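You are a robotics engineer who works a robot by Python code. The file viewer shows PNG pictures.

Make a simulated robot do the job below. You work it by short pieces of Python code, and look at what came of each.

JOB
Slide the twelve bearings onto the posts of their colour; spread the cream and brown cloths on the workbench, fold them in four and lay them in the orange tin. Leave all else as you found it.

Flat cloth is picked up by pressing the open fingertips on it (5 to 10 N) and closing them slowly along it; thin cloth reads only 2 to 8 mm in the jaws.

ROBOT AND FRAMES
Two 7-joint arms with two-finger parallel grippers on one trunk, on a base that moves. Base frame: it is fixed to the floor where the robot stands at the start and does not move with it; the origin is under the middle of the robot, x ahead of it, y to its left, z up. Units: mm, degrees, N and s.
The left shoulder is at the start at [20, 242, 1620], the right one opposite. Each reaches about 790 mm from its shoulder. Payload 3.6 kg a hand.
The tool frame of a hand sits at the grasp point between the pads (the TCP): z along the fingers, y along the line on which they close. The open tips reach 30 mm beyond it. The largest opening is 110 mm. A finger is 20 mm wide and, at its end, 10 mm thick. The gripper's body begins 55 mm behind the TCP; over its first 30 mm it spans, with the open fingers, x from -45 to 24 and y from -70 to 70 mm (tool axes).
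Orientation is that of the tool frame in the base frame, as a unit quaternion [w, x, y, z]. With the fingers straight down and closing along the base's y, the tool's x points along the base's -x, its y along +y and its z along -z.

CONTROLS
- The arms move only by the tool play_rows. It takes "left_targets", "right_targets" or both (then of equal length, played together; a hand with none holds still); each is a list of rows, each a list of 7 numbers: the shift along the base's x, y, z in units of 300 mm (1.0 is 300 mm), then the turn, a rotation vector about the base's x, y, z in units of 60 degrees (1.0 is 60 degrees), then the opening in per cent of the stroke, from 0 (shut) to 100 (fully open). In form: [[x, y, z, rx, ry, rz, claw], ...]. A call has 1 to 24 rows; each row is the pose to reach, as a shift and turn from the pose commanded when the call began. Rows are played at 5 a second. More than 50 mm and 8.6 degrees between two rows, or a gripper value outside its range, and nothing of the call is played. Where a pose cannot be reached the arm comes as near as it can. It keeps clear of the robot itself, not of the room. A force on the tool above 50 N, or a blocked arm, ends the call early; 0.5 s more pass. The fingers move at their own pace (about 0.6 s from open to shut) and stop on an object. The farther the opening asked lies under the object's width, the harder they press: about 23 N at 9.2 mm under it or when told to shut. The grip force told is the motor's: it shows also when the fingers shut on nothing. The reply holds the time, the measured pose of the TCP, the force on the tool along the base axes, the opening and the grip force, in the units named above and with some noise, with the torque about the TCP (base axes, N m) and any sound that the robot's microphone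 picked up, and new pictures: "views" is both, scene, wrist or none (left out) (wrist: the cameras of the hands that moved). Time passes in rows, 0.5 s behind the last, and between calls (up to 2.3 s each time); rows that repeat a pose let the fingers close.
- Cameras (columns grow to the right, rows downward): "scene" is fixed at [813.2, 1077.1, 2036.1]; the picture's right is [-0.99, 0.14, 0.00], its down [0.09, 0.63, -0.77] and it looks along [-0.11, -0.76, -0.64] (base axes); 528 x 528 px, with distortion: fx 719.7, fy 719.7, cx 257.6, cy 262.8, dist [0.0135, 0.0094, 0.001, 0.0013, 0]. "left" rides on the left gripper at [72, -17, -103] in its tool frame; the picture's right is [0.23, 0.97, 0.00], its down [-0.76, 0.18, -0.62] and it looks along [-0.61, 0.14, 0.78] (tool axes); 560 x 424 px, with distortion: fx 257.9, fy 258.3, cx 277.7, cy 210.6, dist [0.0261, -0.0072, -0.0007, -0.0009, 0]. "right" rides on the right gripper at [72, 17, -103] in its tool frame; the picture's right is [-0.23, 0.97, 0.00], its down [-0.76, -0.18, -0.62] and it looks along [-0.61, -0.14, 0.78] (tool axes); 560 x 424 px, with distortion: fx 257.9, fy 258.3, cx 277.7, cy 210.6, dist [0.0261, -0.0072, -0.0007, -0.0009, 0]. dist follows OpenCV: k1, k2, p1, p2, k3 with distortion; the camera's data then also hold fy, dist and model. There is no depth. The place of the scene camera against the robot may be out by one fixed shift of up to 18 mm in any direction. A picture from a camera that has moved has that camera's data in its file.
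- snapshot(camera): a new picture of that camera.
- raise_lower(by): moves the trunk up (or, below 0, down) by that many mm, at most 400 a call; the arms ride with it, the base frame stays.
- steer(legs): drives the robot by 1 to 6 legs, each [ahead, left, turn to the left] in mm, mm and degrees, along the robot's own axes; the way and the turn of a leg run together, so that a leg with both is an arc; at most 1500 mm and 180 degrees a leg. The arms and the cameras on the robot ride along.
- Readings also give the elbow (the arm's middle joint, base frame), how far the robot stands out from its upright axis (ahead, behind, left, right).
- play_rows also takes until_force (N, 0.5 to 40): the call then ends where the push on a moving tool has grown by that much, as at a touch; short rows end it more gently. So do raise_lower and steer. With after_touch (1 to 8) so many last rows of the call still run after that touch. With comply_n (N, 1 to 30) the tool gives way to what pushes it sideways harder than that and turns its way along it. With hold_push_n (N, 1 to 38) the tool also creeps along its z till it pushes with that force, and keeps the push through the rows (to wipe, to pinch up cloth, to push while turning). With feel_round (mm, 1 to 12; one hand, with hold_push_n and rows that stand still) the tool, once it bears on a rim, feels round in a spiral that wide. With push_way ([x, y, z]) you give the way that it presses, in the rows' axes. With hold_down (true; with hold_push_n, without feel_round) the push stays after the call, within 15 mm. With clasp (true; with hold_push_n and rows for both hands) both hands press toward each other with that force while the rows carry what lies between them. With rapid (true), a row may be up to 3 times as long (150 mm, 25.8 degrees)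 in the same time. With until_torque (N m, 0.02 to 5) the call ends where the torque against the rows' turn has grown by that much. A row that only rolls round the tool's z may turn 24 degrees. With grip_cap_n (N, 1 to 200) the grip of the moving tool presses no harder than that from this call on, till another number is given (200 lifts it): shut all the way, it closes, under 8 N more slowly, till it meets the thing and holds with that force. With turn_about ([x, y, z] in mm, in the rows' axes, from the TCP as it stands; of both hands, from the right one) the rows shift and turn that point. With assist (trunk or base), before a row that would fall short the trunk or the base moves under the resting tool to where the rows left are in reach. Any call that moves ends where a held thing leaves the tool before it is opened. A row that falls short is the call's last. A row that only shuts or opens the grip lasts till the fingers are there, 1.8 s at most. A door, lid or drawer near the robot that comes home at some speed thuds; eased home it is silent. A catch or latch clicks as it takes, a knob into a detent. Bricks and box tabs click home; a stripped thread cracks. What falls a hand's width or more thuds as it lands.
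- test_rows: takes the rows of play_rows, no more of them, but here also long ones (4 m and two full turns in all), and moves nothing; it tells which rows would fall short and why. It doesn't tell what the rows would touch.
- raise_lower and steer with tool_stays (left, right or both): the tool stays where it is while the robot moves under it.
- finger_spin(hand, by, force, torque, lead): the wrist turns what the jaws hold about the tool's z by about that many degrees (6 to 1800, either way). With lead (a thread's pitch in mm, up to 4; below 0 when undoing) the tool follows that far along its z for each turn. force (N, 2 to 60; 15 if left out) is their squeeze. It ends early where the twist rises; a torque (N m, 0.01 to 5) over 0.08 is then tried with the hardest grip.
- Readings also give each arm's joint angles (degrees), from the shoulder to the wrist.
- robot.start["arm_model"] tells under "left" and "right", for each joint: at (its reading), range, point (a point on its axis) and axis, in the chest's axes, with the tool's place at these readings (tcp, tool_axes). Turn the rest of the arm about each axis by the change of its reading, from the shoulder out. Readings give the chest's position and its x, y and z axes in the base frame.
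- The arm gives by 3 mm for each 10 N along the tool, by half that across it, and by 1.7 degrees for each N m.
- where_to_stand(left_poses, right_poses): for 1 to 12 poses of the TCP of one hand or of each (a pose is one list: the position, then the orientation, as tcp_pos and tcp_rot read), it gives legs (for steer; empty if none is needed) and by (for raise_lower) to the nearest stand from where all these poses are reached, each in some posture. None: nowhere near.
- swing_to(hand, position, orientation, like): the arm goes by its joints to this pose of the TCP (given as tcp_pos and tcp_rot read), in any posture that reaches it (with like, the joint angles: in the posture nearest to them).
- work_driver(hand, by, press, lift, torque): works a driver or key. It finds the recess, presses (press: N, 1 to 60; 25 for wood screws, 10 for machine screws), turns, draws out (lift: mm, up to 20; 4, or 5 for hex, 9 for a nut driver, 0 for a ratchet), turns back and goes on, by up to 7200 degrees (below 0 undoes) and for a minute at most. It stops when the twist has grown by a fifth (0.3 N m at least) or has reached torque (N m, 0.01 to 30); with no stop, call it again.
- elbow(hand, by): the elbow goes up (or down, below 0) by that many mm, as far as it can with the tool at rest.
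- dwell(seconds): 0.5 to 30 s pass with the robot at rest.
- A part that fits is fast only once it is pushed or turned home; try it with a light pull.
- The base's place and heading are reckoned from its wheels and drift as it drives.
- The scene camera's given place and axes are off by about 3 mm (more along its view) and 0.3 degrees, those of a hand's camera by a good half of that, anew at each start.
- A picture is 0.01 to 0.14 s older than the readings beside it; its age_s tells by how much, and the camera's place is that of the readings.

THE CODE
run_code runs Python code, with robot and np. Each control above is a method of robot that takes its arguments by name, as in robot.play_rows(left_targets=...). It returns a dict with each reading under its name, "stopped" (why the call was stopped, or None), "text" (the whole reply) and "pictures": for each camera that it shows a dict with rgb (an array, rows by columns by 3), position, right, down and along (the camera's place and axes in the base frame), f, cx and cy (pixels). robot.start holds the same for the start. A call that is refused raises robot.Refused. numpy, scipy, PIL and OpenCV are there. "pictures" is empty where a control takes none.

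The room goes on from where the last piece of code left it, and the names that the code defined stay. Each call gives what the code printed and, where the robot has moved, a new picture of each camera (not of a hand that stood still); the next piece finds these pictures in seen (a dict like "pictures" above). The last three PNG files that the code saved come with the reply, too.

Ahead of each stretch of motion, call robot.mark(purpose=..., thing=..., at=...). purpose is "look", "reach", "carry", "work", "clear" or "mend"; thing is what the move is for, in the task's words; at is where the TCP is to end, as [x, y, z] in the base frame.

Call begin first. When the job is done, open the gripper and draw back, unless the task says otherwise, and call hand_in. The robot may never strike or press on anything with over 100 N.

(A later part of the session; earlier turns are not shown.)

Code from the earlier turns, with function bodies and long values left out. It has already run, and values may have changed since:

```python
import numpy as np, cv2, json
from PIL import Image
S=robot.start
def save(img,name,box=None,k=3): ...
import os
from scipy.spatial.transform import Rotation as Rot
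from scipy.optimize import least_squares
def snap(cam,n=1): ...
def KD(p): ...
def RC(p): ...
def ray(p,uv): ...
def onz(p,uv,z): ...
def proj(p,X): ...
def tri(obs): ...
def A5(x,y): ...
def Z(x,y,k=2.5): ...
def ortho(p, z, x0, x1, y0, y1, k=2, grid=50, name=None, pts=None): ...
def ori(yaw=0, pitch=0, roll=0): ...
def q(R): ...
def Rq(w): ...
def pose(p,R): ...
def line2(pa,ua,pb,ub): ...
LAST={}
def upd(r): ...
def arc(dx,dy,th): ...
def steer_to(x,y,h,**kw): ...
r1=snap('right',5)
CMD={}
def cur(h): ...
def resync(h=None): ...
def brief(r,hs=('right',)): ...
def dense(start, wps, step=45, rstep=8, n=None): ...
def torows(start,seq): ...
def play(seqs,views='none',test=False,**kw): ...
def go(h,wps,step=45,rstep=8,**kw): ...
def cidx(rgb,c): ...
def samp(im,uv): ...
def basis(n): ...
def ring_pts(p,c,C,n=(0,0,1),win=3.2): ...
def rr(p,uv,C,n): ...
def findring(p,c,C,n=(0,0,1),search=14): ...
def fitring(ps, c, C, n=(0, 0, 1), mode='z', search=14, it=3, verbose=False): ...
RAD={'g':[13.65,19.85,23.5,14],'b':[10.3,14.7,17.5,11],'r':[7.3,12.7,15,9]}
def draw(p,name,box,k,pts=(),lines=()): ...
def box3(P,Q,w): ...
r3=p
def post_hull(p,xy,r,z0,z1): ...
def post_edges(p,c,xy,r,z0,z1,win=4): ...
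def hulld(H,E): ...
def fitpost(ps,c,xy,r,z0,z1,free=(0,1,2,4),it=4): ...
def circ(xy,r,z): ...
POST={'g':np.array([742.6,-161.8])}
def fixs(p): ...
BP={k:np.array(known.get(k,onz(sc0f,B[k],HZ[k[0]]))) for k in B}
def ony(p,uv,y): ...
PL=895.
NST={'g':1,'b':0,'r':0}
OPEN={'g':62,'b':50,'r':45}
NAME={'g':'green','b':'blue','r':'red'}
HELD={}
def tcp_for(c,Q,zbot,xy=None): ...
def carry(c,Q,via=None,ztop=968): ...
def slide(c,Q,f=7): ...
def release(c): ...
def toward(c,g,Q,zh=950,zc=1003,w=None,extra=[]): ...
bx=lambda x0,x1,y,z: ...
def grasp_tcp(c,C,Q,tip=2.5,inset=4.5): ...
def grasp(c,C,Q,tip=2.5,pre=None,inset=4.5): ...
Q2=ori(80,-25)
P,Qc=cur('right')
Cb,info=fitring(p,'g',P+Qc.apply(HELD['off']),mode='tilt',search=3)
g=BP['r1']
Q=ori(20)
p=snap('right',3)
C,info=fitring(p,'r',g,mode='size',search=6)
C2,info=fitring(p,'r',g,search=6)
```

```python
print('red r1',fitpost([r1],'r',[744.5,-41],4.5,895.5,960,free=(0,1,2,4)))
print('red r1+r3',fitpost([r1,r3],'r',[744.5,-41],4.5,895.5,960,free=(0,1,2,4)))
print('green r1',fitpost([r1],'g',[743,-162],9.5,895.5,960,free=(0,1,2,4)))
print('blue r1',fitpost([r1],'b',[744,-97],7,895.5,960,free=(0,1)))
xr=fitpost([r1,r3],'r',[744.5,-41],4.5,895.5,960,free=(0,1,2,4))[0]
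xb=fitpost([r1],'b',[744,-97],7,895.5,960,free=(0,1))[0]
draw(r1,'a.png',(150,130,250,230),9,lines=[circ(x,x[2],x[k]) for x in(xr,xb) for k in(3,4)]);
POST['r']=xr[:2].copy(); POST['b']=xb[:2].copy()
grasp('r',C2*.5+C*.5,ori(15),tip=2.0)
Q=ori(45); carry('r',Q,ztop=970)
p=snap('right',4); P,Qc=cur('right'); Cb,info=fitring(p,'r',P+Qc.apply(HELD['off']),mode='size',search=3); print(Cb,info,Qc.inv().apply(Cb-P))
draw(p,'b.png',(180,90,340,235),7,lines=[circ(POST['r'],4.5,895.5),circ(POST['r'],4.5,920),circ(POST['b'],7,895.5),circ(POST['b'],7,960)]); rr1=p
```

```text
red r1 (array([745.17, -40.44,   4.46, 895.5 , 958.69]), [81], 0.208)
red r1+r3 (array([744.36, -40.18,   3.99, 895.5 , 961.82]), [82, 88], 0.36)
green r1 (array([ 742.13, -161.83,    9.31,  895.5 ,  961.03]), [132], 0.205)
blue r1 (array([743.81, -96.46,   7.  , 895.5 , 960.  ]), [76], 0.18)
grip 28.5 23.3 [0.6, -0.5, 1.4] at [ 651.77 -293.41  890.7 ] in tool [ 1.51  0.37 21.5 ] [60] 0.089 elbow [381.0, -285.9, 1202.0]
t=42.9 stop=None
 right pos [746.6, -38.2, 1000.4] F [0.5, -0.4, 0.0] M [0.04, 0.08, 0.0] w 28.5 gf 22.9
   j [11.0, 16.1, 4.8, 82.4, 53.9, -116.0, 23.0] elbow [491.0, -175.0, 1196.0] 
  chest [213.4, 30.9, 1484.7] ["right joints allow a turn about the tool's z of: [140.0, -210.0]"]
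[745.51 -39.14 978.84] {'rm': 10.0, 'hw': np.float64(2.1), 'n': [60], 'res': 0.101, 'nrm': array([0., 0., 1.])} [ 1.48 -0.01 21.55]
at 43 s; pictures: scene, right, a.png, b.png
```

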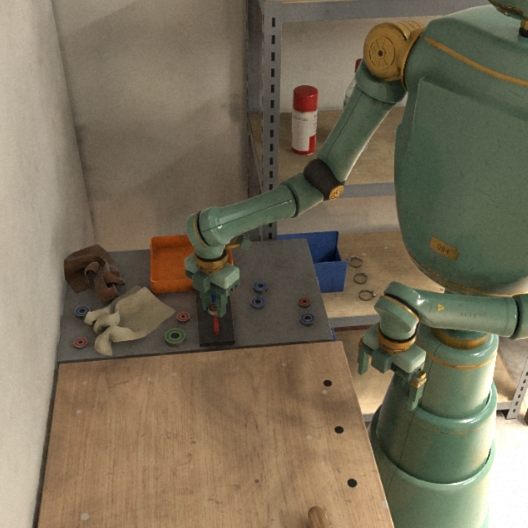

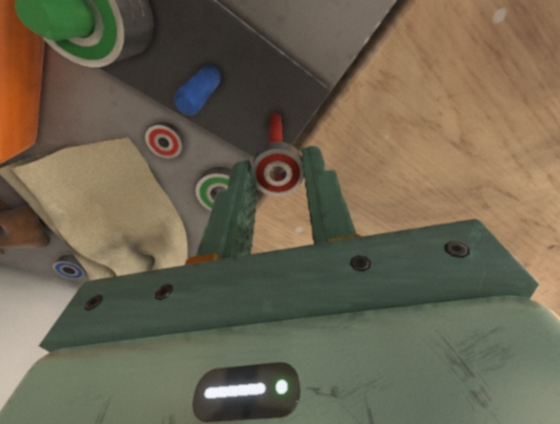

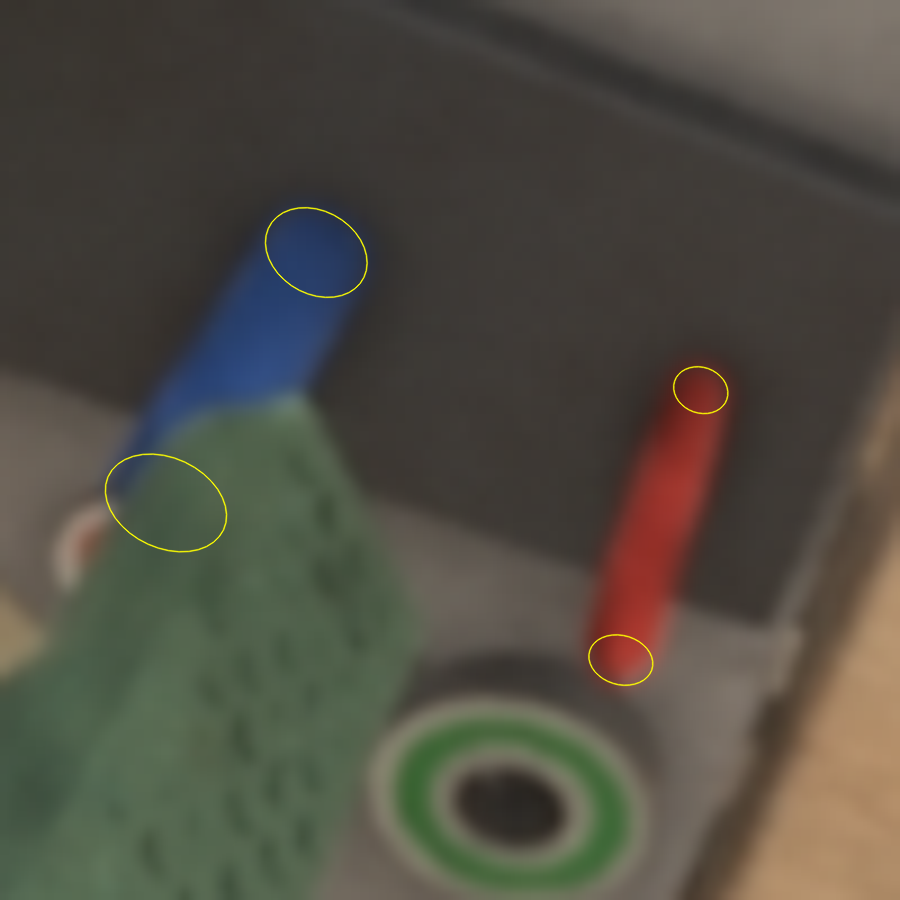

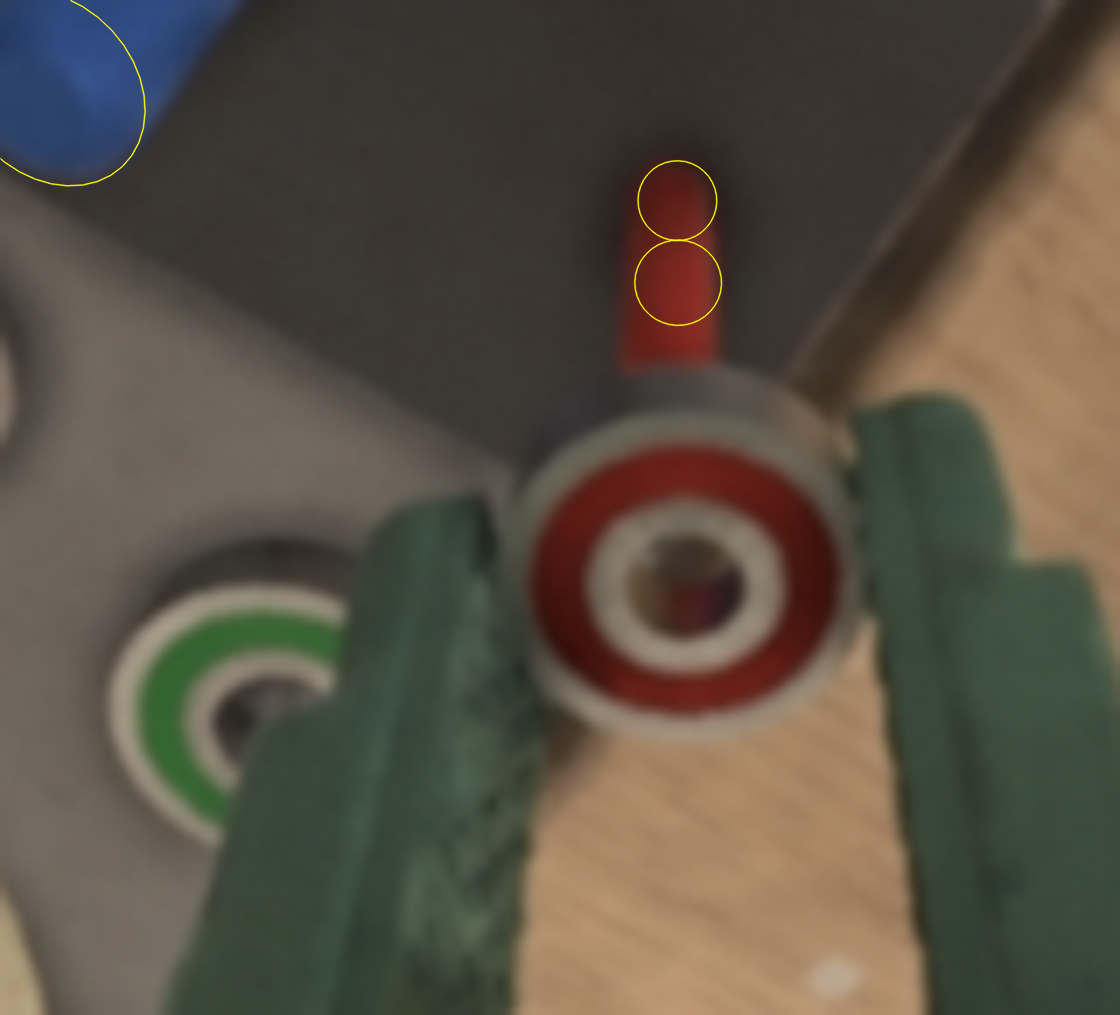

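```python
xb=fitpost([rr1],'b',POST['b'],7,895.5,959,free=(0,1,2,4)); print('blue',xb)
print('blue2',fitpost([rr1,r1],'b',POST['b'],7,895.5,959,free=(0,1,2,4)))
xr=fitpost([rr1],'r',POST['r'],4.5,895.5,935,free=(0,1,2)); print('red',xr)
Cz,info=fitring(rr1,'r',P+Qc.apply([.6,0,22.8]),search=3); print(Cz,info,Qc.inv().apply(Cz-P))
HELD['off']=Qc.inv().apply(Cz-P)
print(fitring(rr1,'r',BP['r3'],search=3),fitring(rr1,'g',[*POST['g'],937],search=3))
POST['b']=xb[0][:2]; POST['r']=(xr[0][:2]*.6+np.array([744.9,-40.8])*.4); print(POST)
def slide(c,Q,f=7):
    T=tcp_for(c,Q,PL+NST[c]*RAD[c][3]); P=CMD['right'][0]
    r=go('right',[([T[0],T[1],P[2]-2],Q,None,5),(T+[0,0,.5],Q,None,5)],until_force=f); brief(r)
    P,Qc=cur('right'); print('left to go',round(P[2]-T[2],1)); return P[2]-T[2]
left=slide('r',Q,6)
```

```text
blue (array([743.83, -96.54,   6.94, 895.5 , 958.36]), [145], 0.176)
blue2 (array([743.81, -96.53,   6.94, 895.5 , 958.47]), [145, 75], 0.192)
red (array([745.1 , -40.66,   4.5 , 895.5 , 935.  ]), [79], 0.176)
[746.12 -38.75 977.6 ] {'rm': np.float64(10.09), 'hw': np.float64(2.12), 'n': [60], 'res': 0.098, 'nrm': array([0., 0., 1.])} [ 0.78 -0.18 22.8 ]
(array([ 815.75, -111.25,  889.  ]), {'rm': np.float64(9.99), 'hw': np.float64(2.44), 'n': [60], 'res': 0.049, 'nrm': array([0., 0., 1.])}) (array([ 742.5 , -161.72,  937.  ]), {'rm': np.float64(16.92), 'hw': np.float64(2.97), 'n': [22], 'res': 0.036, 'nrm': array([0., 0., 1.])})
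{'g': array([ 742.9, -162.5]), 'r': array([745.02, -40.71]), 'b': array([743.83, -96.54])}
t=46.5 stop=None
 right pos [746.1, -39.8, 927.5] F [0.9, -3.0, 0.4] M [-0.13, -0.09, 0.01] w 28.5 gf 23.0
   j [13.2, 16.9, -0.8, 65.4, 45.6, -94.6, 13.1] elbow [501.0, -170.2, 1200.1] 
  chest [213.5, 30.3, 1484.7] ["right joints allow a turn about the tool's z of: [230.0, -200.0]"]
left to go 0.7
at 47 s; pictures: scene, right
```

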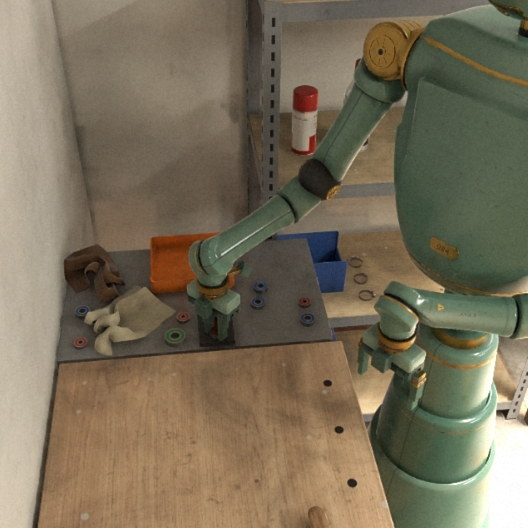

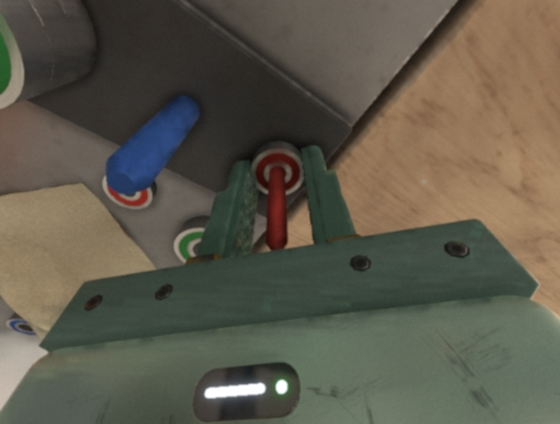

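```python
POST['r']=np.array([745.1,-41.0])
def fetch(k,Q,tip=2.2,zc=1003):
    c=k[0]; g=np.array(BP[k],float); T=grasp_tcp(c,g,Q,tip)
    P,Q0,w0=CMD['right']
    robot.mark(purpose='reach',thing=NAME[c]+' bearing',at=[float(a) for a in T])
    rv=(Q*Q0.inv()).as_rotvec(); Qt=lambda t:Rot.from_rotvec(rv*t)*Q0
    d=T-P; d[2]=0; L=np.linalg.norm(d); u=d/L; at=lambda s,z: np.r_[(P+u*s)[:2],z]; w=OPEN[c]
    r=go('right',[(at(0,zc-3),Q0,None),(at(min(35,.3*L),zc+5),Qt(.3),w),(at(max(L-35,.7*L),zc-20),Qt(.85),w),(at(L-4,T[2]+35),Q,w),(T+[0,0,14],Q,w),(T+[0,0,4],Q,w),(T,Q,w)])
    if r['stopped'] or abs(r['right_force'][2])>4: brief(r); raise Exception('touch')
    p=snap('right',2); P,Qc=cur('right'); C1,info=fitring(p,c,g,mode='size',search=5); o=Qc.inv().apply(C1-P); print(k,'before',C1,o,info['res'],'elbow',r['right_elbow'])
    if np.linalg.norm(C1-g)>3.5: raise Exception('off')
    close(c,C1)
def close(c,C1):
    r=go('right',[(None,None,2*RAD[c][2]-12)])
    p=snap('right',3); P,Qc=cur('right'); C2,info=fitring(p,c,C1,mode='z',search=4)
    HELD['off']=Qc.inv().apply(C2-P); HELD['c']=c
    print('grip',r['right_width'],r['right_gripper_force'],r['right_force'],'in tool',HELD['off'],info['rm'],info['res'])
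    assert abs(r['right_width']-2*RAD[c][2])<4
def cycle(k,Q,Qp=None):
    release(HELD['c']); fetch(k,Q); Qp=Q if Qp is None else Qp
    carry(k[0],Qp); left=slide(k[0],Qp,6)
    assert left<2.5
Q=ori(45)
cycle('r2',Q); cycle('b2',Q)
```

```text
r2 before [ 530.66 -126.44  889.39] [ 1.74 -1.75 22.7 ] 0.044 elbow [309.2, -280.1, 1205.3]
grip 28.9 23.2 [-0.5, 0.0, 0.1] in tool [ 1.64  0.07 22.41] 10.01 0.049
t=53.1 stop=None
 right pos [747.3, -38.9, 999.4] F [0.0, 0.5, -0.4] M [-0.07, 0.0, 0.0] w 28.9 gf 22.9
   j [11.1, 15.9, 5.1, 82.0, 53.5, -115.7, 22.5] elbow [490.8, -174.0, 1195.8] 
  chest [213.3, 30.7, 1484.9] ["right joints allow a turn about the tool's z of: [150.0, -210.0]"]
t=56.3 stop=None
 right pos [746.7, -39.6, 935.8] F [-1.8, -3.0, 0.2] M [-0.08, 0.03, 0.0] w 28.9 gf 22.9
   j [13.0, 16.8, 0.2, 67.3, 46.3, -97.1, 13.8] elbow [500.1, -170.0, 1199.9] 
  chest [213.1, 30.3, 1484.9] ["right joints allow a turn about the tool's z of: [230.0, -200.0]"]
left to go 0.4
b2 before [ 639.95 -137.33  891.72] [ 1.23 -1.61 20.57] 0.05 elbow [391.8, -258.0, 1191.1]
grip 33.1 22.6 [-0.1, -0.5, 0.7] in tool [ 1.35 -0.02 20.47] 12.5 0.065
t=62.0 stop=None
 right pos [745.0, -95.0, 999.4] F [-0.5, 0.2, -0.5] M [-0.04, -0.07, 0.0] w 33.1 gf 22.6
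   j [5.1, 20.6, 9.2, 85.9, 58.0, -115.1, 19.1] elbow [480.9, -214.0, 1197.1] 
  chest [213.4, 30.8, 1484.4] ["right joints allow a turn about the tool's z of: [190.0, -200.0]"]
t=65.6 stop=None
 right pos [745.3, -95.6, 927.5] F [1.0, -3.4, 0.7] M [-0.05, 0.04, -0.01] w 33.1 gf 23.0
   j [7.5, 20.7, 3.9, 69.4, 48.9, -94.6, 8.6] elbow [490.1, -205.1, 1199.0] 
  chest [213.3, 30.2, 1484.4] ["right joints allow a turn about the tool's z of: [250.0, -190.0]"]
left to go 1.0
at 66 s; pictures: scene, right
```

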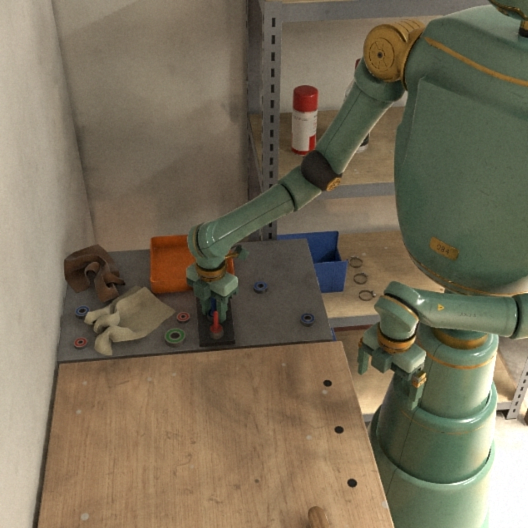

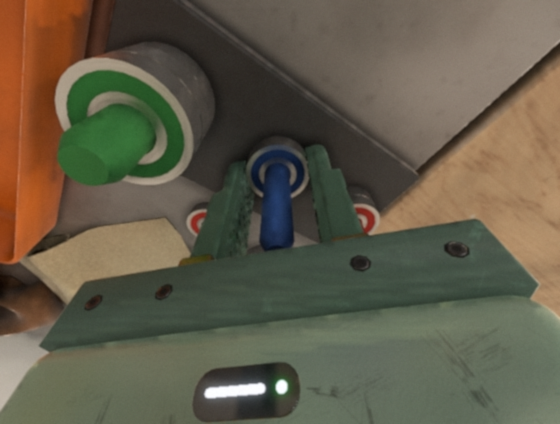

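```python
POST['r']+=[0,-.4]; POST['b']+=[0,-.6]
for k in('b1','b3'): BP[k]=BP[k]+[0,-1,0]
cycle('b1',Q); cycle('b3',Q)
```

```text
b1 before [ 626.83 -192.19  891.92] [ 1.14 -1.35 20.28] 0.053 elbow [370.0, -282.9, 1200.0]
grip 33.9 23.1 [0.1, -0.1, 0.6] in tool [ 1.43  0.01 20.78] 12.51 0.073
t=71.5 stop=None
 right pos [745.9, -94.7, 999.8] F [0.0, -0.3, 0.0] M [0.03, -0.01, 0.0] w 33.9 gf 23.1
   j [5.2, 20.7, 9.1, 85.6, 58.0, -114.9, 18.9] elbow [482.1, -214.0, 1197.8] 
  chest [213.4, 30.8, 1485.0] ["right joints allow a turn about the tool's z of: [190.0, -200.0]"]
t=74.5 stop=None
 right pos [745.1, -95.8, 937.9] F [1.1, -0.7, -0.6] M [-0.02, 0.0, 0.0] w 33.9 gf 23.0
   j [6.8, 20.9, 4.7, 72.1, 50.2, -97.4, 9.8] elbow [486.9, -207.9, 1199.0] 
  chest [213.5, 30.6, 1485.0] ["right joints allow a turn about the tool's z of: [250.0, -190.0]"]
left to go 0.1
b3 before [534.33 -68.28 891.19] [ 1.02 -0.58 21.51] 0.041 elbow [328.1, -251.0, 1190.0]
grip 33.5 23.1 [0.2, -0.1, -0.1] in tool [ 1.06 -0.03 21.01] 12.5 0.058
t=81.1 stop=None
 right pos [745.1, -95.3, 999.8] F [-0.2, -0.2, -0.5] M [0.03, -0.03, 0.01] w 33.5 gf 22.6
   j [4.9, 20.6, 9.4, 86.1, 58.0, -115.0, 18.8] elbow [479.8, -213.9, 1197.0] 
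  chest [213.4, 30.8, 1484.3] ["right joints allow a turn about the tool's z of: [190.0, -200.0]"]
t=83.7 stop=None
 right pos [745.2, -96.1, 949.7] F [0.3, 0.4, -0.3] M [-0.08, 0.02, -0.01] w 33.5 gf 22.7
   j [6.0, 20.8, 5.8, 75.3, 51.5, -100.7, 11.4] elbow [485.0, -211.1, 1197.9] 
  chest [213.3, 30.8, 1484.3] ["right joints allow a turn about the tool's z of: [250.0, -200.0]"]
left to go 0.7
at 84 s; pictures: scene, right
```

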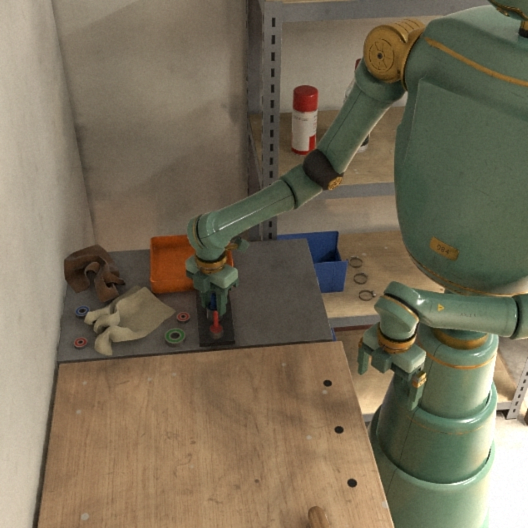

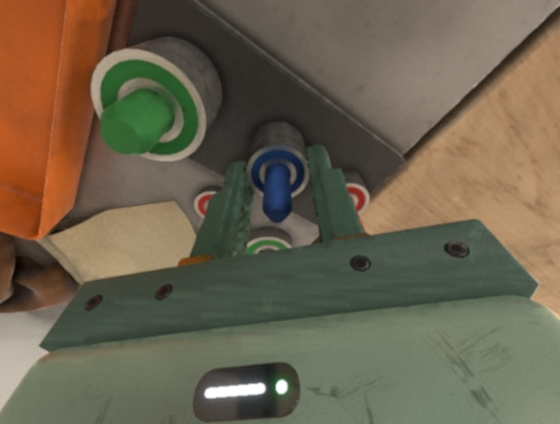

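```python
AM=S['arm_model']
def rod(ax,a):
    ax=np.array(ax,float); ax/=np.linalg.norm(ax); K=np.array([[0,-ax[2],ax[1]],[ax[2],0,-ax[0]],[-ax[1],ax[0],0]]); return np.eye(3)+np.sin(a)*K+(1-np.cos(a))*K@K
def fk(h,j,chest):
    m=AM[h]; R=np.eye(3); t=np.zeros(3); pts=[]
    for i in range(7):
        p0=np.array(m['point'][i]); pts.append(R@p0+t)
        Ri=rod(m['axis'][i],np.radians(j[i]-m['at'][i])); t=t+R@(p0-Ri@p0); R=R@Ri
    cp,cR=chest
    return cR@(R@np.array(m['tcp'])+t)+cp, cR@R@np.array(m['tool_axes']).T, np.array(pts)@cR.T+cp
def chest_now(): return np.array(LAST['chest position']),np.array(LAST['chest axes']).T
def chest_at(x,y,z,hd): return np.array([x,y,z],float),Rot.from_euler('z',hd,degrees=True).as_matrix()
def ik(h,P,Q,chest,j0=None,w=.02):
    j0=np.array(LAST[h+'_joint angles'] if j0 is None else j0,float); rg=np.array(AM[h]['range']); Rm=Q.as_matrix()
    def f(j):
        p,R,_=fk(h,j,chest); return np.r_[p-P,200*Rot.from_matrix(R@Rm.T).as_rotvec(),w*(j-j0)]
    s=least_squares(f,np.clip(j0,rg[:,0]+4,rg[:,1]-4),bounds=(rg[:,0]+3,rg[:,1]-3))
    _,_,pts=fk(h,s.x,chest); return s.x,float(np.linalg.norm(s.fun[:6])),pts
p_,R_,pts=fk('right',LAST['right_joint angles'],chest_now()); print(p_,LAST['right_tcp_pos'],pts[3],LAST['right_elbow'],pts[1])
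cx,cy,_=LAST['chest position']
np.set_printoptions(precision=0)
for z in (1400,1330,1280,1230):
    ch=chest_at(cx,cy,z,36.2)
    for k,yaw,pit in [('g4',45,0),('g4',30,15),('r3',45,0),('b4',0,35),('b4',0,45),('r4',10,35),('r4',10,45)]:
        Qq=ori(yaw,pit); T=grasp_tcp(k[0],BP[k],Qq); j,e,pts=ik('right',T,Qq,ch)
        T2=T+np.r_[POST[k[0]]-BP[k][:2],90]; j2,e2,pts2=ik('right',T2,Qq,ch,j)
        print(z,k,yaw,pit,'err %.1f'%e,j,'elbow',pts[3],'| post err %.1f'%e2,j2,pts2[3])
np.set_printoptions(precision=2)
```

```text
[744.57 -96.26 949.61] [745.2, -96.1, 949.7] [ 484.58 -210.72 1197.96] [485.0, -211.1, 1197.9] [ 371.58 -152.67 1484.4 ]
1400 g4 45 0 err 0.0 [  28.   21.    2.   53.   49. -102.    9.] elbow [ 571. -147. 1159.] | post err 0.0 [  -4.   36.   14.  101.   83. -130.   34.] [ 491. -298. 1149.]
1400 g4 30 15 err 0.0 [ 16.  20.   8.  70.  45. -89.  19.] elbow [ 524. -177. 1127.] | post err 0.0 [ -11.   25.   26.  110.   68. -114.   31.] [ 433. -284. 1122.]
1400 r3 45 0 err 0.0 [  17.   25.    7.   65.   55. -106.    8.] elbow [ 543. -197. 1142.] | post err 0.0 [  16.    2.   22.   97.   56. -148.   28.] [ 476. -106. 1108.]
1400 b4 0 35 err 36.3 [ 46.  31.  -1.  11.  29. -29.  12.] elbow [ 637. -157. 1234.] | post err 215.3 [ 56.  14. -10.   5.  18. -86.  65.] [ 629.  -49. 1254.]
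1400 b4 0 45 err 25.1 [ 43.  30.  -2.  11.  24. -17.  12.] elbow [ 629. -157. 1222.] | post err 222.0 [ 36.   0. -41.   5. -27. -83. 142.] [ 523.  -20. 1160.]
1400 r4 10 35 err 41.7 [ 49.  25.  -4.  11.  29. -29.   7.] elbow [ 636. -120. 1235.] | post err 208.2 [ 58.  10. -11.   5.  21. -83.  54.] [ 623.  -27. 1261.]
1400 r4 10 45 err 30.6 [ 46.  24.  -3.  11.  26. -17.   3.] elbow [ 628. -122. 1223.] | post err 219.2 [ 37.  -4. -45.   5. -29. -78. 136.] [ 513.    0. 1166.]
1330 g4 45 0 err 0.0 [  27.   21.    7.   69.   57. -123.   20.] elbow [ 567. -150. 1085.] | post err 0.0 [  -5.   50.   12.  109.  102. -134.   49.] [ 523. -341. 1131.]
1330 g4 30 15 err 0.0 [  16.   20.   12.   83.   52. -107.   27.] elbow [ 525. -177. 1058.] | post err 0.0 [ -10.   32.   27.  118.   85. -129.   47.] [ 461. -309. 1074.]
1330 r3 45 0 err 0.0 [  17.   26.   12.   79.   66. -126.   20.] elbow [ 543. -202. 1073.] | post err 0.0 [  18.   43.  -13.  105.  102. -140.   66.] [ 574. -263. 1119.]
1330 b4 0 35 err 4.7 [ 52.  34.  -4.  11.  33. -40.  13.] elbow [ 654. -158. 1194.] | post err 237.4 [  66.   18.   -7.    5.   31. -104.   60.] [ 656.  -60. 1235.]
1330 b4 0 45 err 0.0 [ 36.  32.   5.  33.  24. -38.  21.] elbow [ 616. -182. 1136.] | post err 0.0 [-10.  -8.  23. 132.  16. -89.  36.] [ 330. -146. 1020.]
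1330 r4 10 35 err 10.3 [ 55.  27.  -6.  11.  32. -39.   9.] elbow [ 652. -119. 1195.] | post err 229.4 [  68.   13.   -7.    5.   31. -102.   52.] [ 647.  -32. 1240.]
1330 r4 10 45 err 0.1 [ 44.  27.  -1.  26.  26. -34.  13.] elbow [ 627. -138. 1149.] | post err 0.0 [ -8.  -9.  19. 130.  17. -88.  29.] [ 337. -131. 1020.]
1280 g4 45 0 err 0.0 [  29.   18.   13.   76.   63. -140.   28.] elbow [ 569. -135. 1038.] | post err 0.0 [  -4.   57.   13.  113.  115. -139.   58.] [ 542. -356. 1114.]
1280 g4 30 15 err 0.0 [  19.   19.   14.   90.   58. -121.   34.] elbow [ 533. -169. 1012.] | post err 0.0 [ -11.   42.   28.  122.   98. -134.   59.] [ 488. -339. 1057.]
1280 r3 45 0 err 0.0 [  18.   33.    6.   85.   82. -136.   34.] elbow [ 560. -230. 1042.] | post err 0.0 [  26.   52.  -20.  108.  114. -141.   74.] [ 603. -280. 1112.]
1280 b4 0 35 err 0.0 [ 43.  35.   5.  36.  33. -61.  24.] elbow [ 635. -182. 1113.] | post err 0.0 [   8.  -13.   32.  135.   27. -123.   35.] [396. -68. 980.]
1280 b4 0 45 err 0.0 [ 32.  32.  11.  50.  26. -53.  26.] elbow [ 604. -195. 1074.] | post err 0.0 [  -5.   -7.   24.  138.   22. -104.   39.] [ 357. -131.  968.]
1280 r4 10 35 err 0.0 [ 50.  28.  -0.  30.  32. -57.  18.] elbow [ 644. -136. 1126.] | post err 0.0 [  10.  -16.   27.  133.   26. -121.   29.] [393. -48. 986.]
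1280 r4 10 45 err 0.0 [ 38.  27.   5.  46.  27. -51.  20.] elbow [ 613. -154. 1080.] | post err 0.0 [  -3.   -8.   19.  136.   23. -104.   33.] [ 363. -118.  969.]
1230 g4 45 0 err 0.0 [  31.   35.   -7.   81.   92. -142.   48.] elbow [ 604. -201. 1026.] | post err 0.0 [  -2.   65.   13.  115.  126. -141.   64.] [ 560. -370. 1106.]
1230 g4 30 15 err 0.0 [  23.   17.   18.   95.   65. -137.   41.] elbow [ 545. -150.  969.] | post err 0.0 [ -10.   51.   30.  125.  111. -140.   70.] [ 514. -358. 1042.]
1230 r3 45 0 err 0.0 [  20.   49.   -8.   90.   99. -133.   45.] elbow [ 590. -281. 1046.] | post err 0.0 [  37.   60.  -30.  110.  124. -139.   78.] [ 626. -292. 1111.]
1230 b4 0 35 err 0.0 [ 41.  35.   9.  48.  35. -74.  29.] elbow [ 633. -189. 1060.] | post err 0.0 [  21.  -17.   36.  139.   27. -136.   32.] [433. -15. 955.]
1230 b4 0 45 err 0.0 [ 32.  33.  13.  59.  29. -65.  29.] elbow [ 604. -200. 1025.] | post err 10.4 [   7.   -9.   27.  141.   26. -121.   38.] [401. -85. 926.]
1230 r4 10 35 err 0.0 [ 48.  29.   4.  44.  34. -71.  24.] elbow [ 640. -145. 1068.] | post err 0.0 [  21.  -20.   31.  136.   26. -135.   28.] [422.  -1. 961.]
1230 r4 10 45 err 0.0 [ 37.  28.   8.  56.  29. -63.  23.] elbow [ 612. -159. 1030.] | post err 0.0 [   7.  -11.   22.  141.   27. -119.   33.] [393. -74. 928.]
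at 84 s; pictures: none, as the robot has not moved
```

```python
print(sorted(os.listdir('pics'))[-30:])
for yaw,pit in [(0,10),(0,20),(0,30),(-25,25)]:
    ps=[pose(grasp_tcp(k[0],BP[k],ori(yaw,pit)),ori(yaw,pit)) for k in('b4','r4')]
    print(yaw,pit,robot.where_to_stand(right_poses=ps)['text'].replace('\n',' '))
a=ortho(rr1,891,780,1110,-260,0,3,50); b=ortho(r3,891,780,1110,-260,0,3,50)
Image.fromarray(np.hstack([a,b])).save('a.png')
```

```text
['159_right.json', '159_right.png', '159_scene.json', '159_scene.png', '162_right.json', '162_right.png', '163_right.json', '163_right.png', '165_right.json', '165_right.png', '166_right.json', '166_right.png', '167_right.json', '167_right.png', '172_right.json', '172_right.png', '173_right.json', '173_right.png', '175_right.json', '175_right.png', '176_right.json', '176_right.png', '177_right.json', '177_right.png', '180_left.json', '180_left.png', '180_right.json', '180_right.png', '180_scene.json', '180_scene.png']
0 10 legs: [] by: -500.0
0 20 legs: [] by: -500.0
0 30 legs: [] by: -500.0
-25 25 legs: [[0.0, 0.0, 15.0]] by: -500.0
at 84 s; pictures: scene, a.png
```

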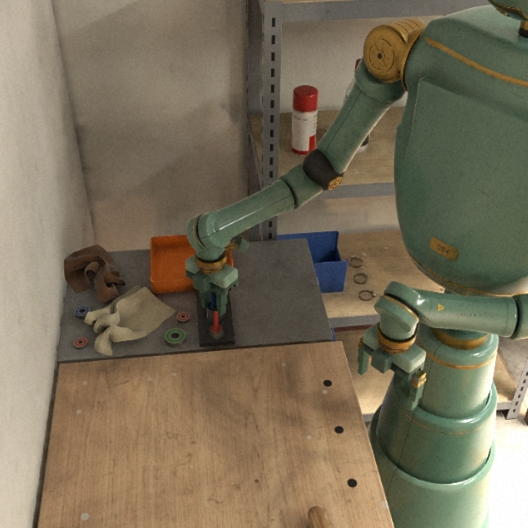

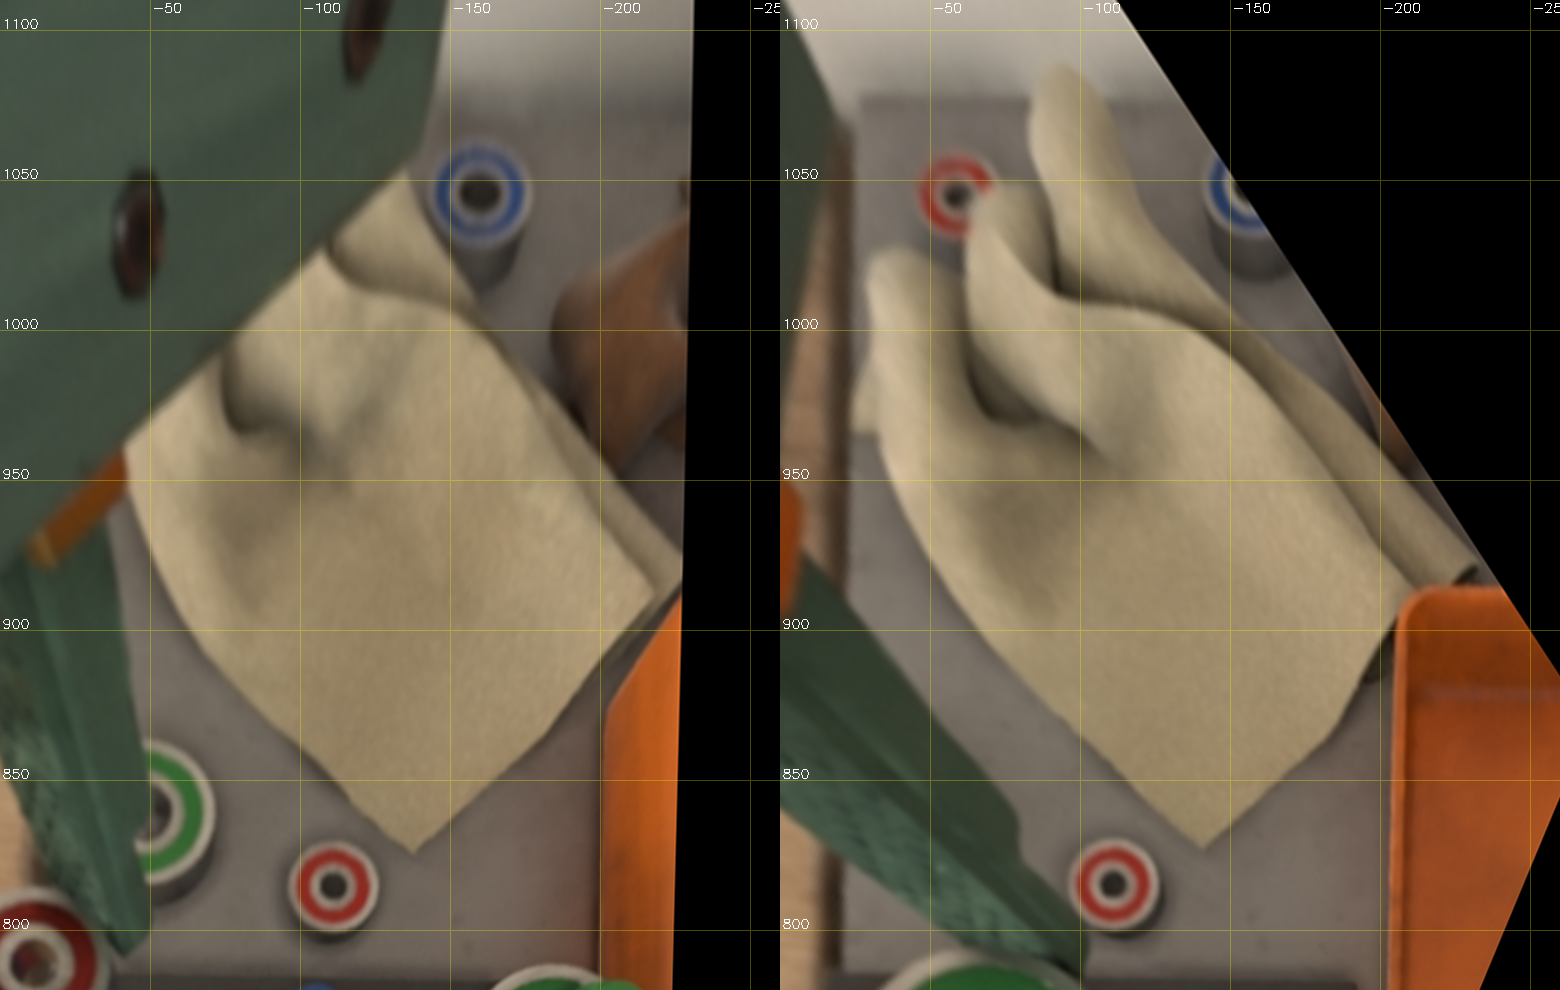

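```python
release('b')
P=CMD['right'][0]
r=go('right',[([P[0],P[1],1005],None,None)])
robot.mark(purpose='reach',thing='green bearing',at=[837,-48,913])
r=upd(robot.raise_lower(by=-60,tool_stays='both')); brief(r,('left','right')); resync()
BP['g4']=fitring(r1,'g',BP['g4'],search=3)[0]+[0,-.7,0]; print(BP['g4'])
Q=ori(35); T=grasp_tcp('g',BP['g4'],Q)
wps=[([800,-66,1003],ori(40),62),(T+[-3,0,50],Q,62)]
go('right',wps+[(T,Q,62)],test=True)
r=go('right',wps); brief(r)
p=snap('right',3); C,info=fitring(p,'g',BP['g4'],mode='size',search=5); print(C,info); rg4=p
```

```text
t=86.5 stop=None
 left pos [429.1, 214.5, 984.2] F [0.3, 0.4, 0.2] M [-0.05, 0.03, 0.01] w 110.0 gf 0.0
   j [5.3, -2.2, -41.5, 99.3, 49.0, -131.4, 89.5] elbow [144.0, 240.9, 1132.0]
 right pos [745.7, -95.6, 1005.3] F [0.4, 0.1, 0.1] M [0.0, 0.04, 0.0] w 44.9 gf 0.1
   j [5.7, 19.6, 13.3, 95.0, 66.1, -130.5, 27.2] elbow [482.1, -210.2, 1152.9] 
  chest [215.1, 32.3, 1440.9] ['left hand out of reach, approached as far as the arm can: row 1']
[837.37 -48.31 894.  ]
TEST 6 every row is in reach
t=87.8 stop=None
 right pos [833.8, -48.0, 962.0] F [0.2, -0.1, 0.2] M [0.03, 0.02, 0.01] w 61.6 gf 0.1
   j [27.9, 20.9, 3.0, 57.4, 50.7, -106.3, 21.3] elbow [568.1, -148.9, 1194.9] 
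  chest [215.4, 32.6, 1440.9] ["right joints allow a turn about the tool's z of: [200.0, -200.0]"]
[836.66 -48.14 895.06] {'rm': 16.75, 'hw': np.float64(2.93), 'n': [60], 'res': 0.073, 'nrm': array([0., 0., 1.])}
at 88 s; pictures: scene, right
```

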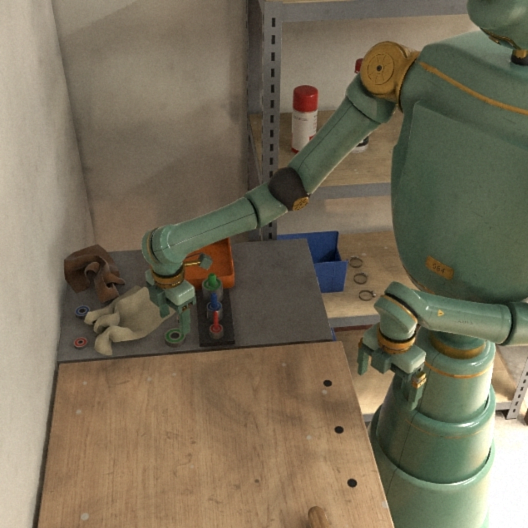

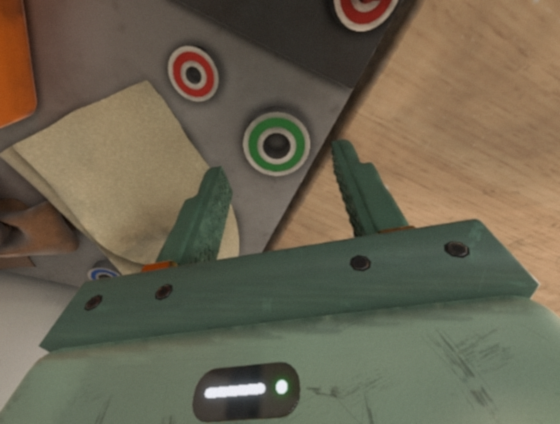

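```python
Q=ori(55); C=np.array([837.1,-48.1,894.6]); T=grasp_tcp('g',C,Q,2.6)
r=go('right',[(T+[0,0,20],Q,60),(T+[0,0,5],Q,None),(T,Q,None)]); assert not r['stopped'] and abs(r['right_force'][2])<4
close('g',C)
BP['r3']=fitring(rg4,'r',BP['r3'],search=3)[0]; print(BP['r3'])
Q=ori(75); carry('g',Q)
p=snap('right',3); 
for c in 'br': print(c,fitring(p,c,[*POST[c],PL+NST[c]*RAD[c][3]],search=3) if False else '')
left=slide('g',Q,6)
```

```text
grip 46.4 22.9 [0.6, -0.1, 0.8] in tool [ 0.04  0.1  17.8 ] 16.77 0.085
[ 815.82 -111.29  889.  ]
t=91.7 stop=None
 right pos [742.6, -162.2, 999.9] F [0.2, 0.5, -1.2] M [-0.05, 0.04, -0.01] w 46.4 gf 23.0
   j [-3.1, 31.1, 13.5, 95.5, 73.1, -121.5, -5.9] elbow [480.1, -279.9, 1176.1] 
  chest [215.1, 31.9, 1440.9] ["right joints allow a turn about the tool's z of: [300.0, -170.0]"]
b 
r 
t=94.0 stop=stopped in row 7 (right hand): the force on the tool changed by as much as was asked; the commanded pose now lies on the row's line, as far along as the tool got
 right pos [742.6, -162.5, 969.4] F [0.0, -0.1, -0.9] M [0.02, 0.0, -0.01] w 46.4 gf 23.0
   j [-2.8, 29.4, 12.6, 90.6, 67.3, -114.6, -11.7] elbow [475.9, -273.0, 1170.0] 
  chest [215.4, 32.3, 1439.3] ["right joints allow a turn about the tool's z of: [300.0, -170.0]", "stopped in row 7 (right hand): the force on the tool changed by as much as was asked; the commanded pose now lies on the row's line, as far along as the tool got"]
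left to go 0.6
at 94 s; pictures: scene, right
```

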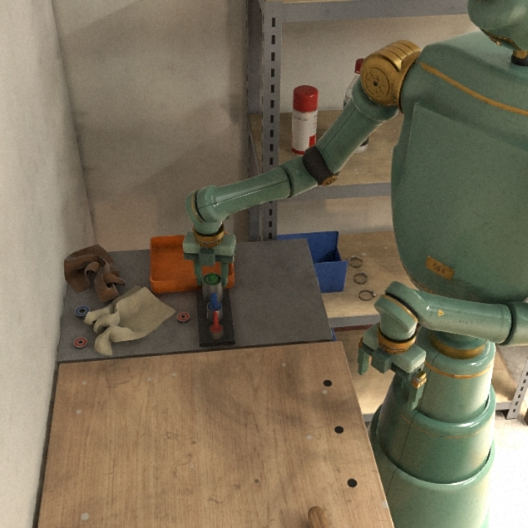

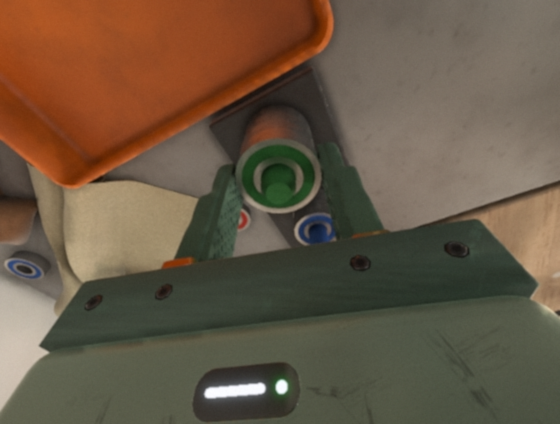

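```python
release('g'); Q=ori(-15); OPEN['r']=42
P=CMD['right'][0]; T=grasp_tcp('r',BP['r3'],Q,2.3)
robot.mark(purpose='reach',thing='red bearing',at=[float(a) for a in T])
r=go('right',[([P[0],P[1],1002],None,None),([775,-140,1006],ori(40),42),([810,-115,985],ori(5),42),(T+[0,0,35],Q,None),(T+[0,0,12],Q,None),(T+[0,0,3],Q,None),(T,Q,None)]); brief(r)
p=snap('right',2); P,Qc=cur('right'); C1,info=fitring(p,'r',BP['r3'],mode='size',search=5); print(C1,Qc.inv().apply(C1-P)); save(p['rgb'],'a.png',(150,60,410,260),4)
```

```text
t=98.5 stop=None
 right pos [815.6, -111.1, 912.6] F [0.7, -0.5, 0.4] M [0.05, 0.1, 0.03] w 42.1 gf 0.0
   j [20.5, 20.2, 13.8, 56.2, 43.3, -97.4, 58.3] elbow [541.0, -170.0, 1176.0] 
  chest [215.4, 32.4, 1439.4] ["right joints allow a turn about the tool's z of: [170.0, -240.0]"]
[ 816.09 -112.51  889.79] [-0.83 -1.14 22.81]
at 98 s; pictures: scene, right, a.png
```

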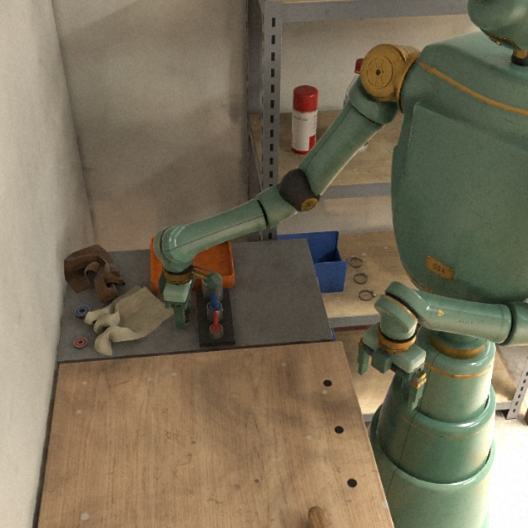

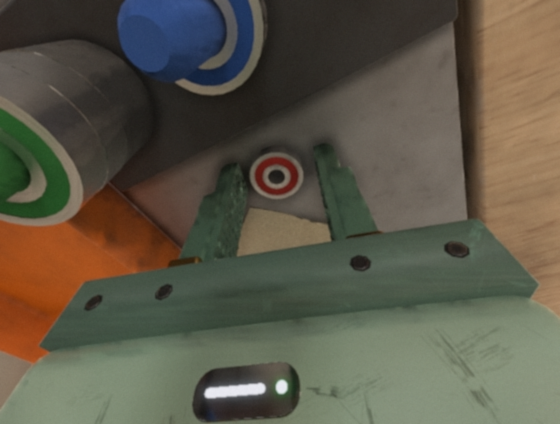

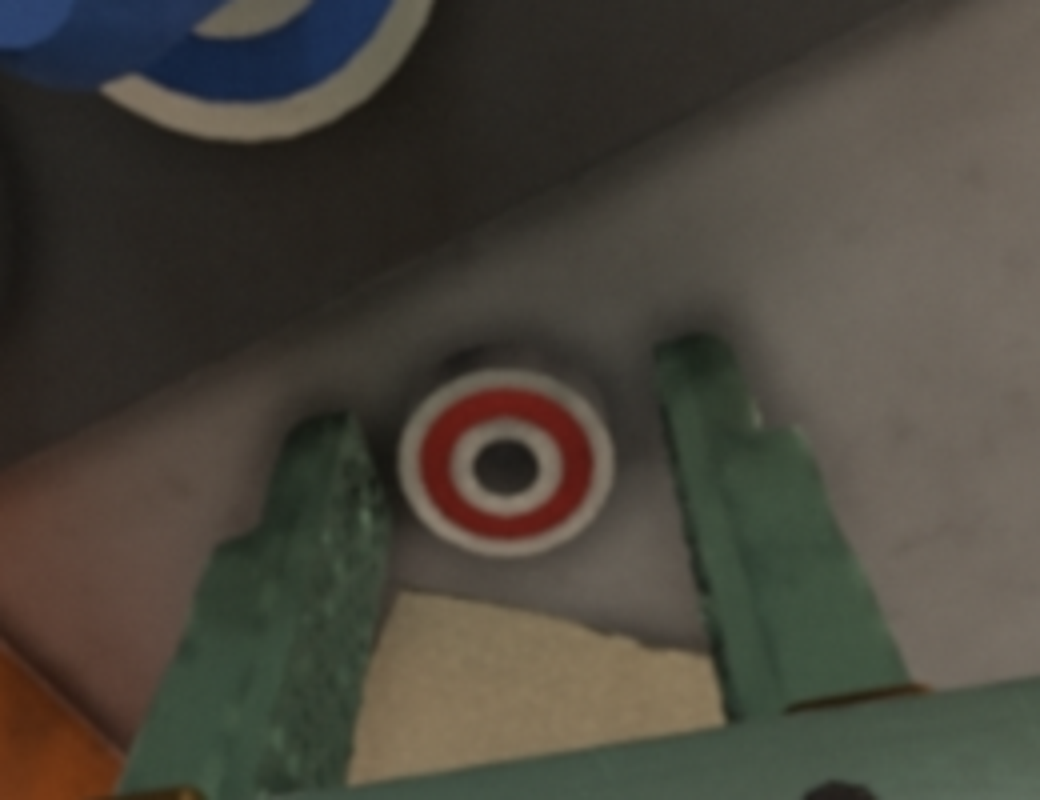

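```python
close('r',C1); Q=ori(10); carry('r',Q)
def check_posts(n=3):
    p=snap('right',n); out={}
    for c in 'gbr':
        try:
            Cc,info=fitring(p,c,[*POST[c],PL+NST[c]*RAD[c][3]],search=3); out[c]=Cc[:2]-POST[c]; print(c,out[c],info['rm'],info['n'],info['res'])
        except Exception as e: print(c,'-')
    P,Qc=cur('right'); print('held at',P+Qc.apply(HELD['off']))
    c=HELD['c']
    draw(p,'a.png',(60,20,420,260),4,lines=[circ(POST[k],RAD[k][2],PL+NST[k]*RAD[k][3]) for k in 'gbr']+[circ(POST[k],{'g':6.5,'b':4.5,'r':2.5}[k],963) for k in 'gbr'])
    return p
p=check_posts()
```

```text
grip 28.5 23.3 [0.8, -0.7, 0.8] in tool [-0.66  0.51 22.11] 10.02 0.041
t=100.7 stop=None
 right pos [744.2, -42.0, 998.9] F [0.7, -0.5, -0.1] M [0.06, 0.09, 0.02] w 28.5 gf 22.5
   j [11.7, 9.6, 13.7, 91.9, 54.8, -131.8, 60.9] elbow [477.0, -148.2, 1144.0] 
  chest [215.5, 32.3, 1439.3] ["right joints allow a turn about the tool's z of: [100.0, -250.0]"]
g [-1.22  0.81] 16.69 [42] 0.072
b [-0.69  1.02] 12.43 [40] 0.043
r [-0.23  0.65] 10.26 [42] 0.075
held at [744.9  -41.37 976.8 ]
at 101 s; pictures: scene, right, a.png
```

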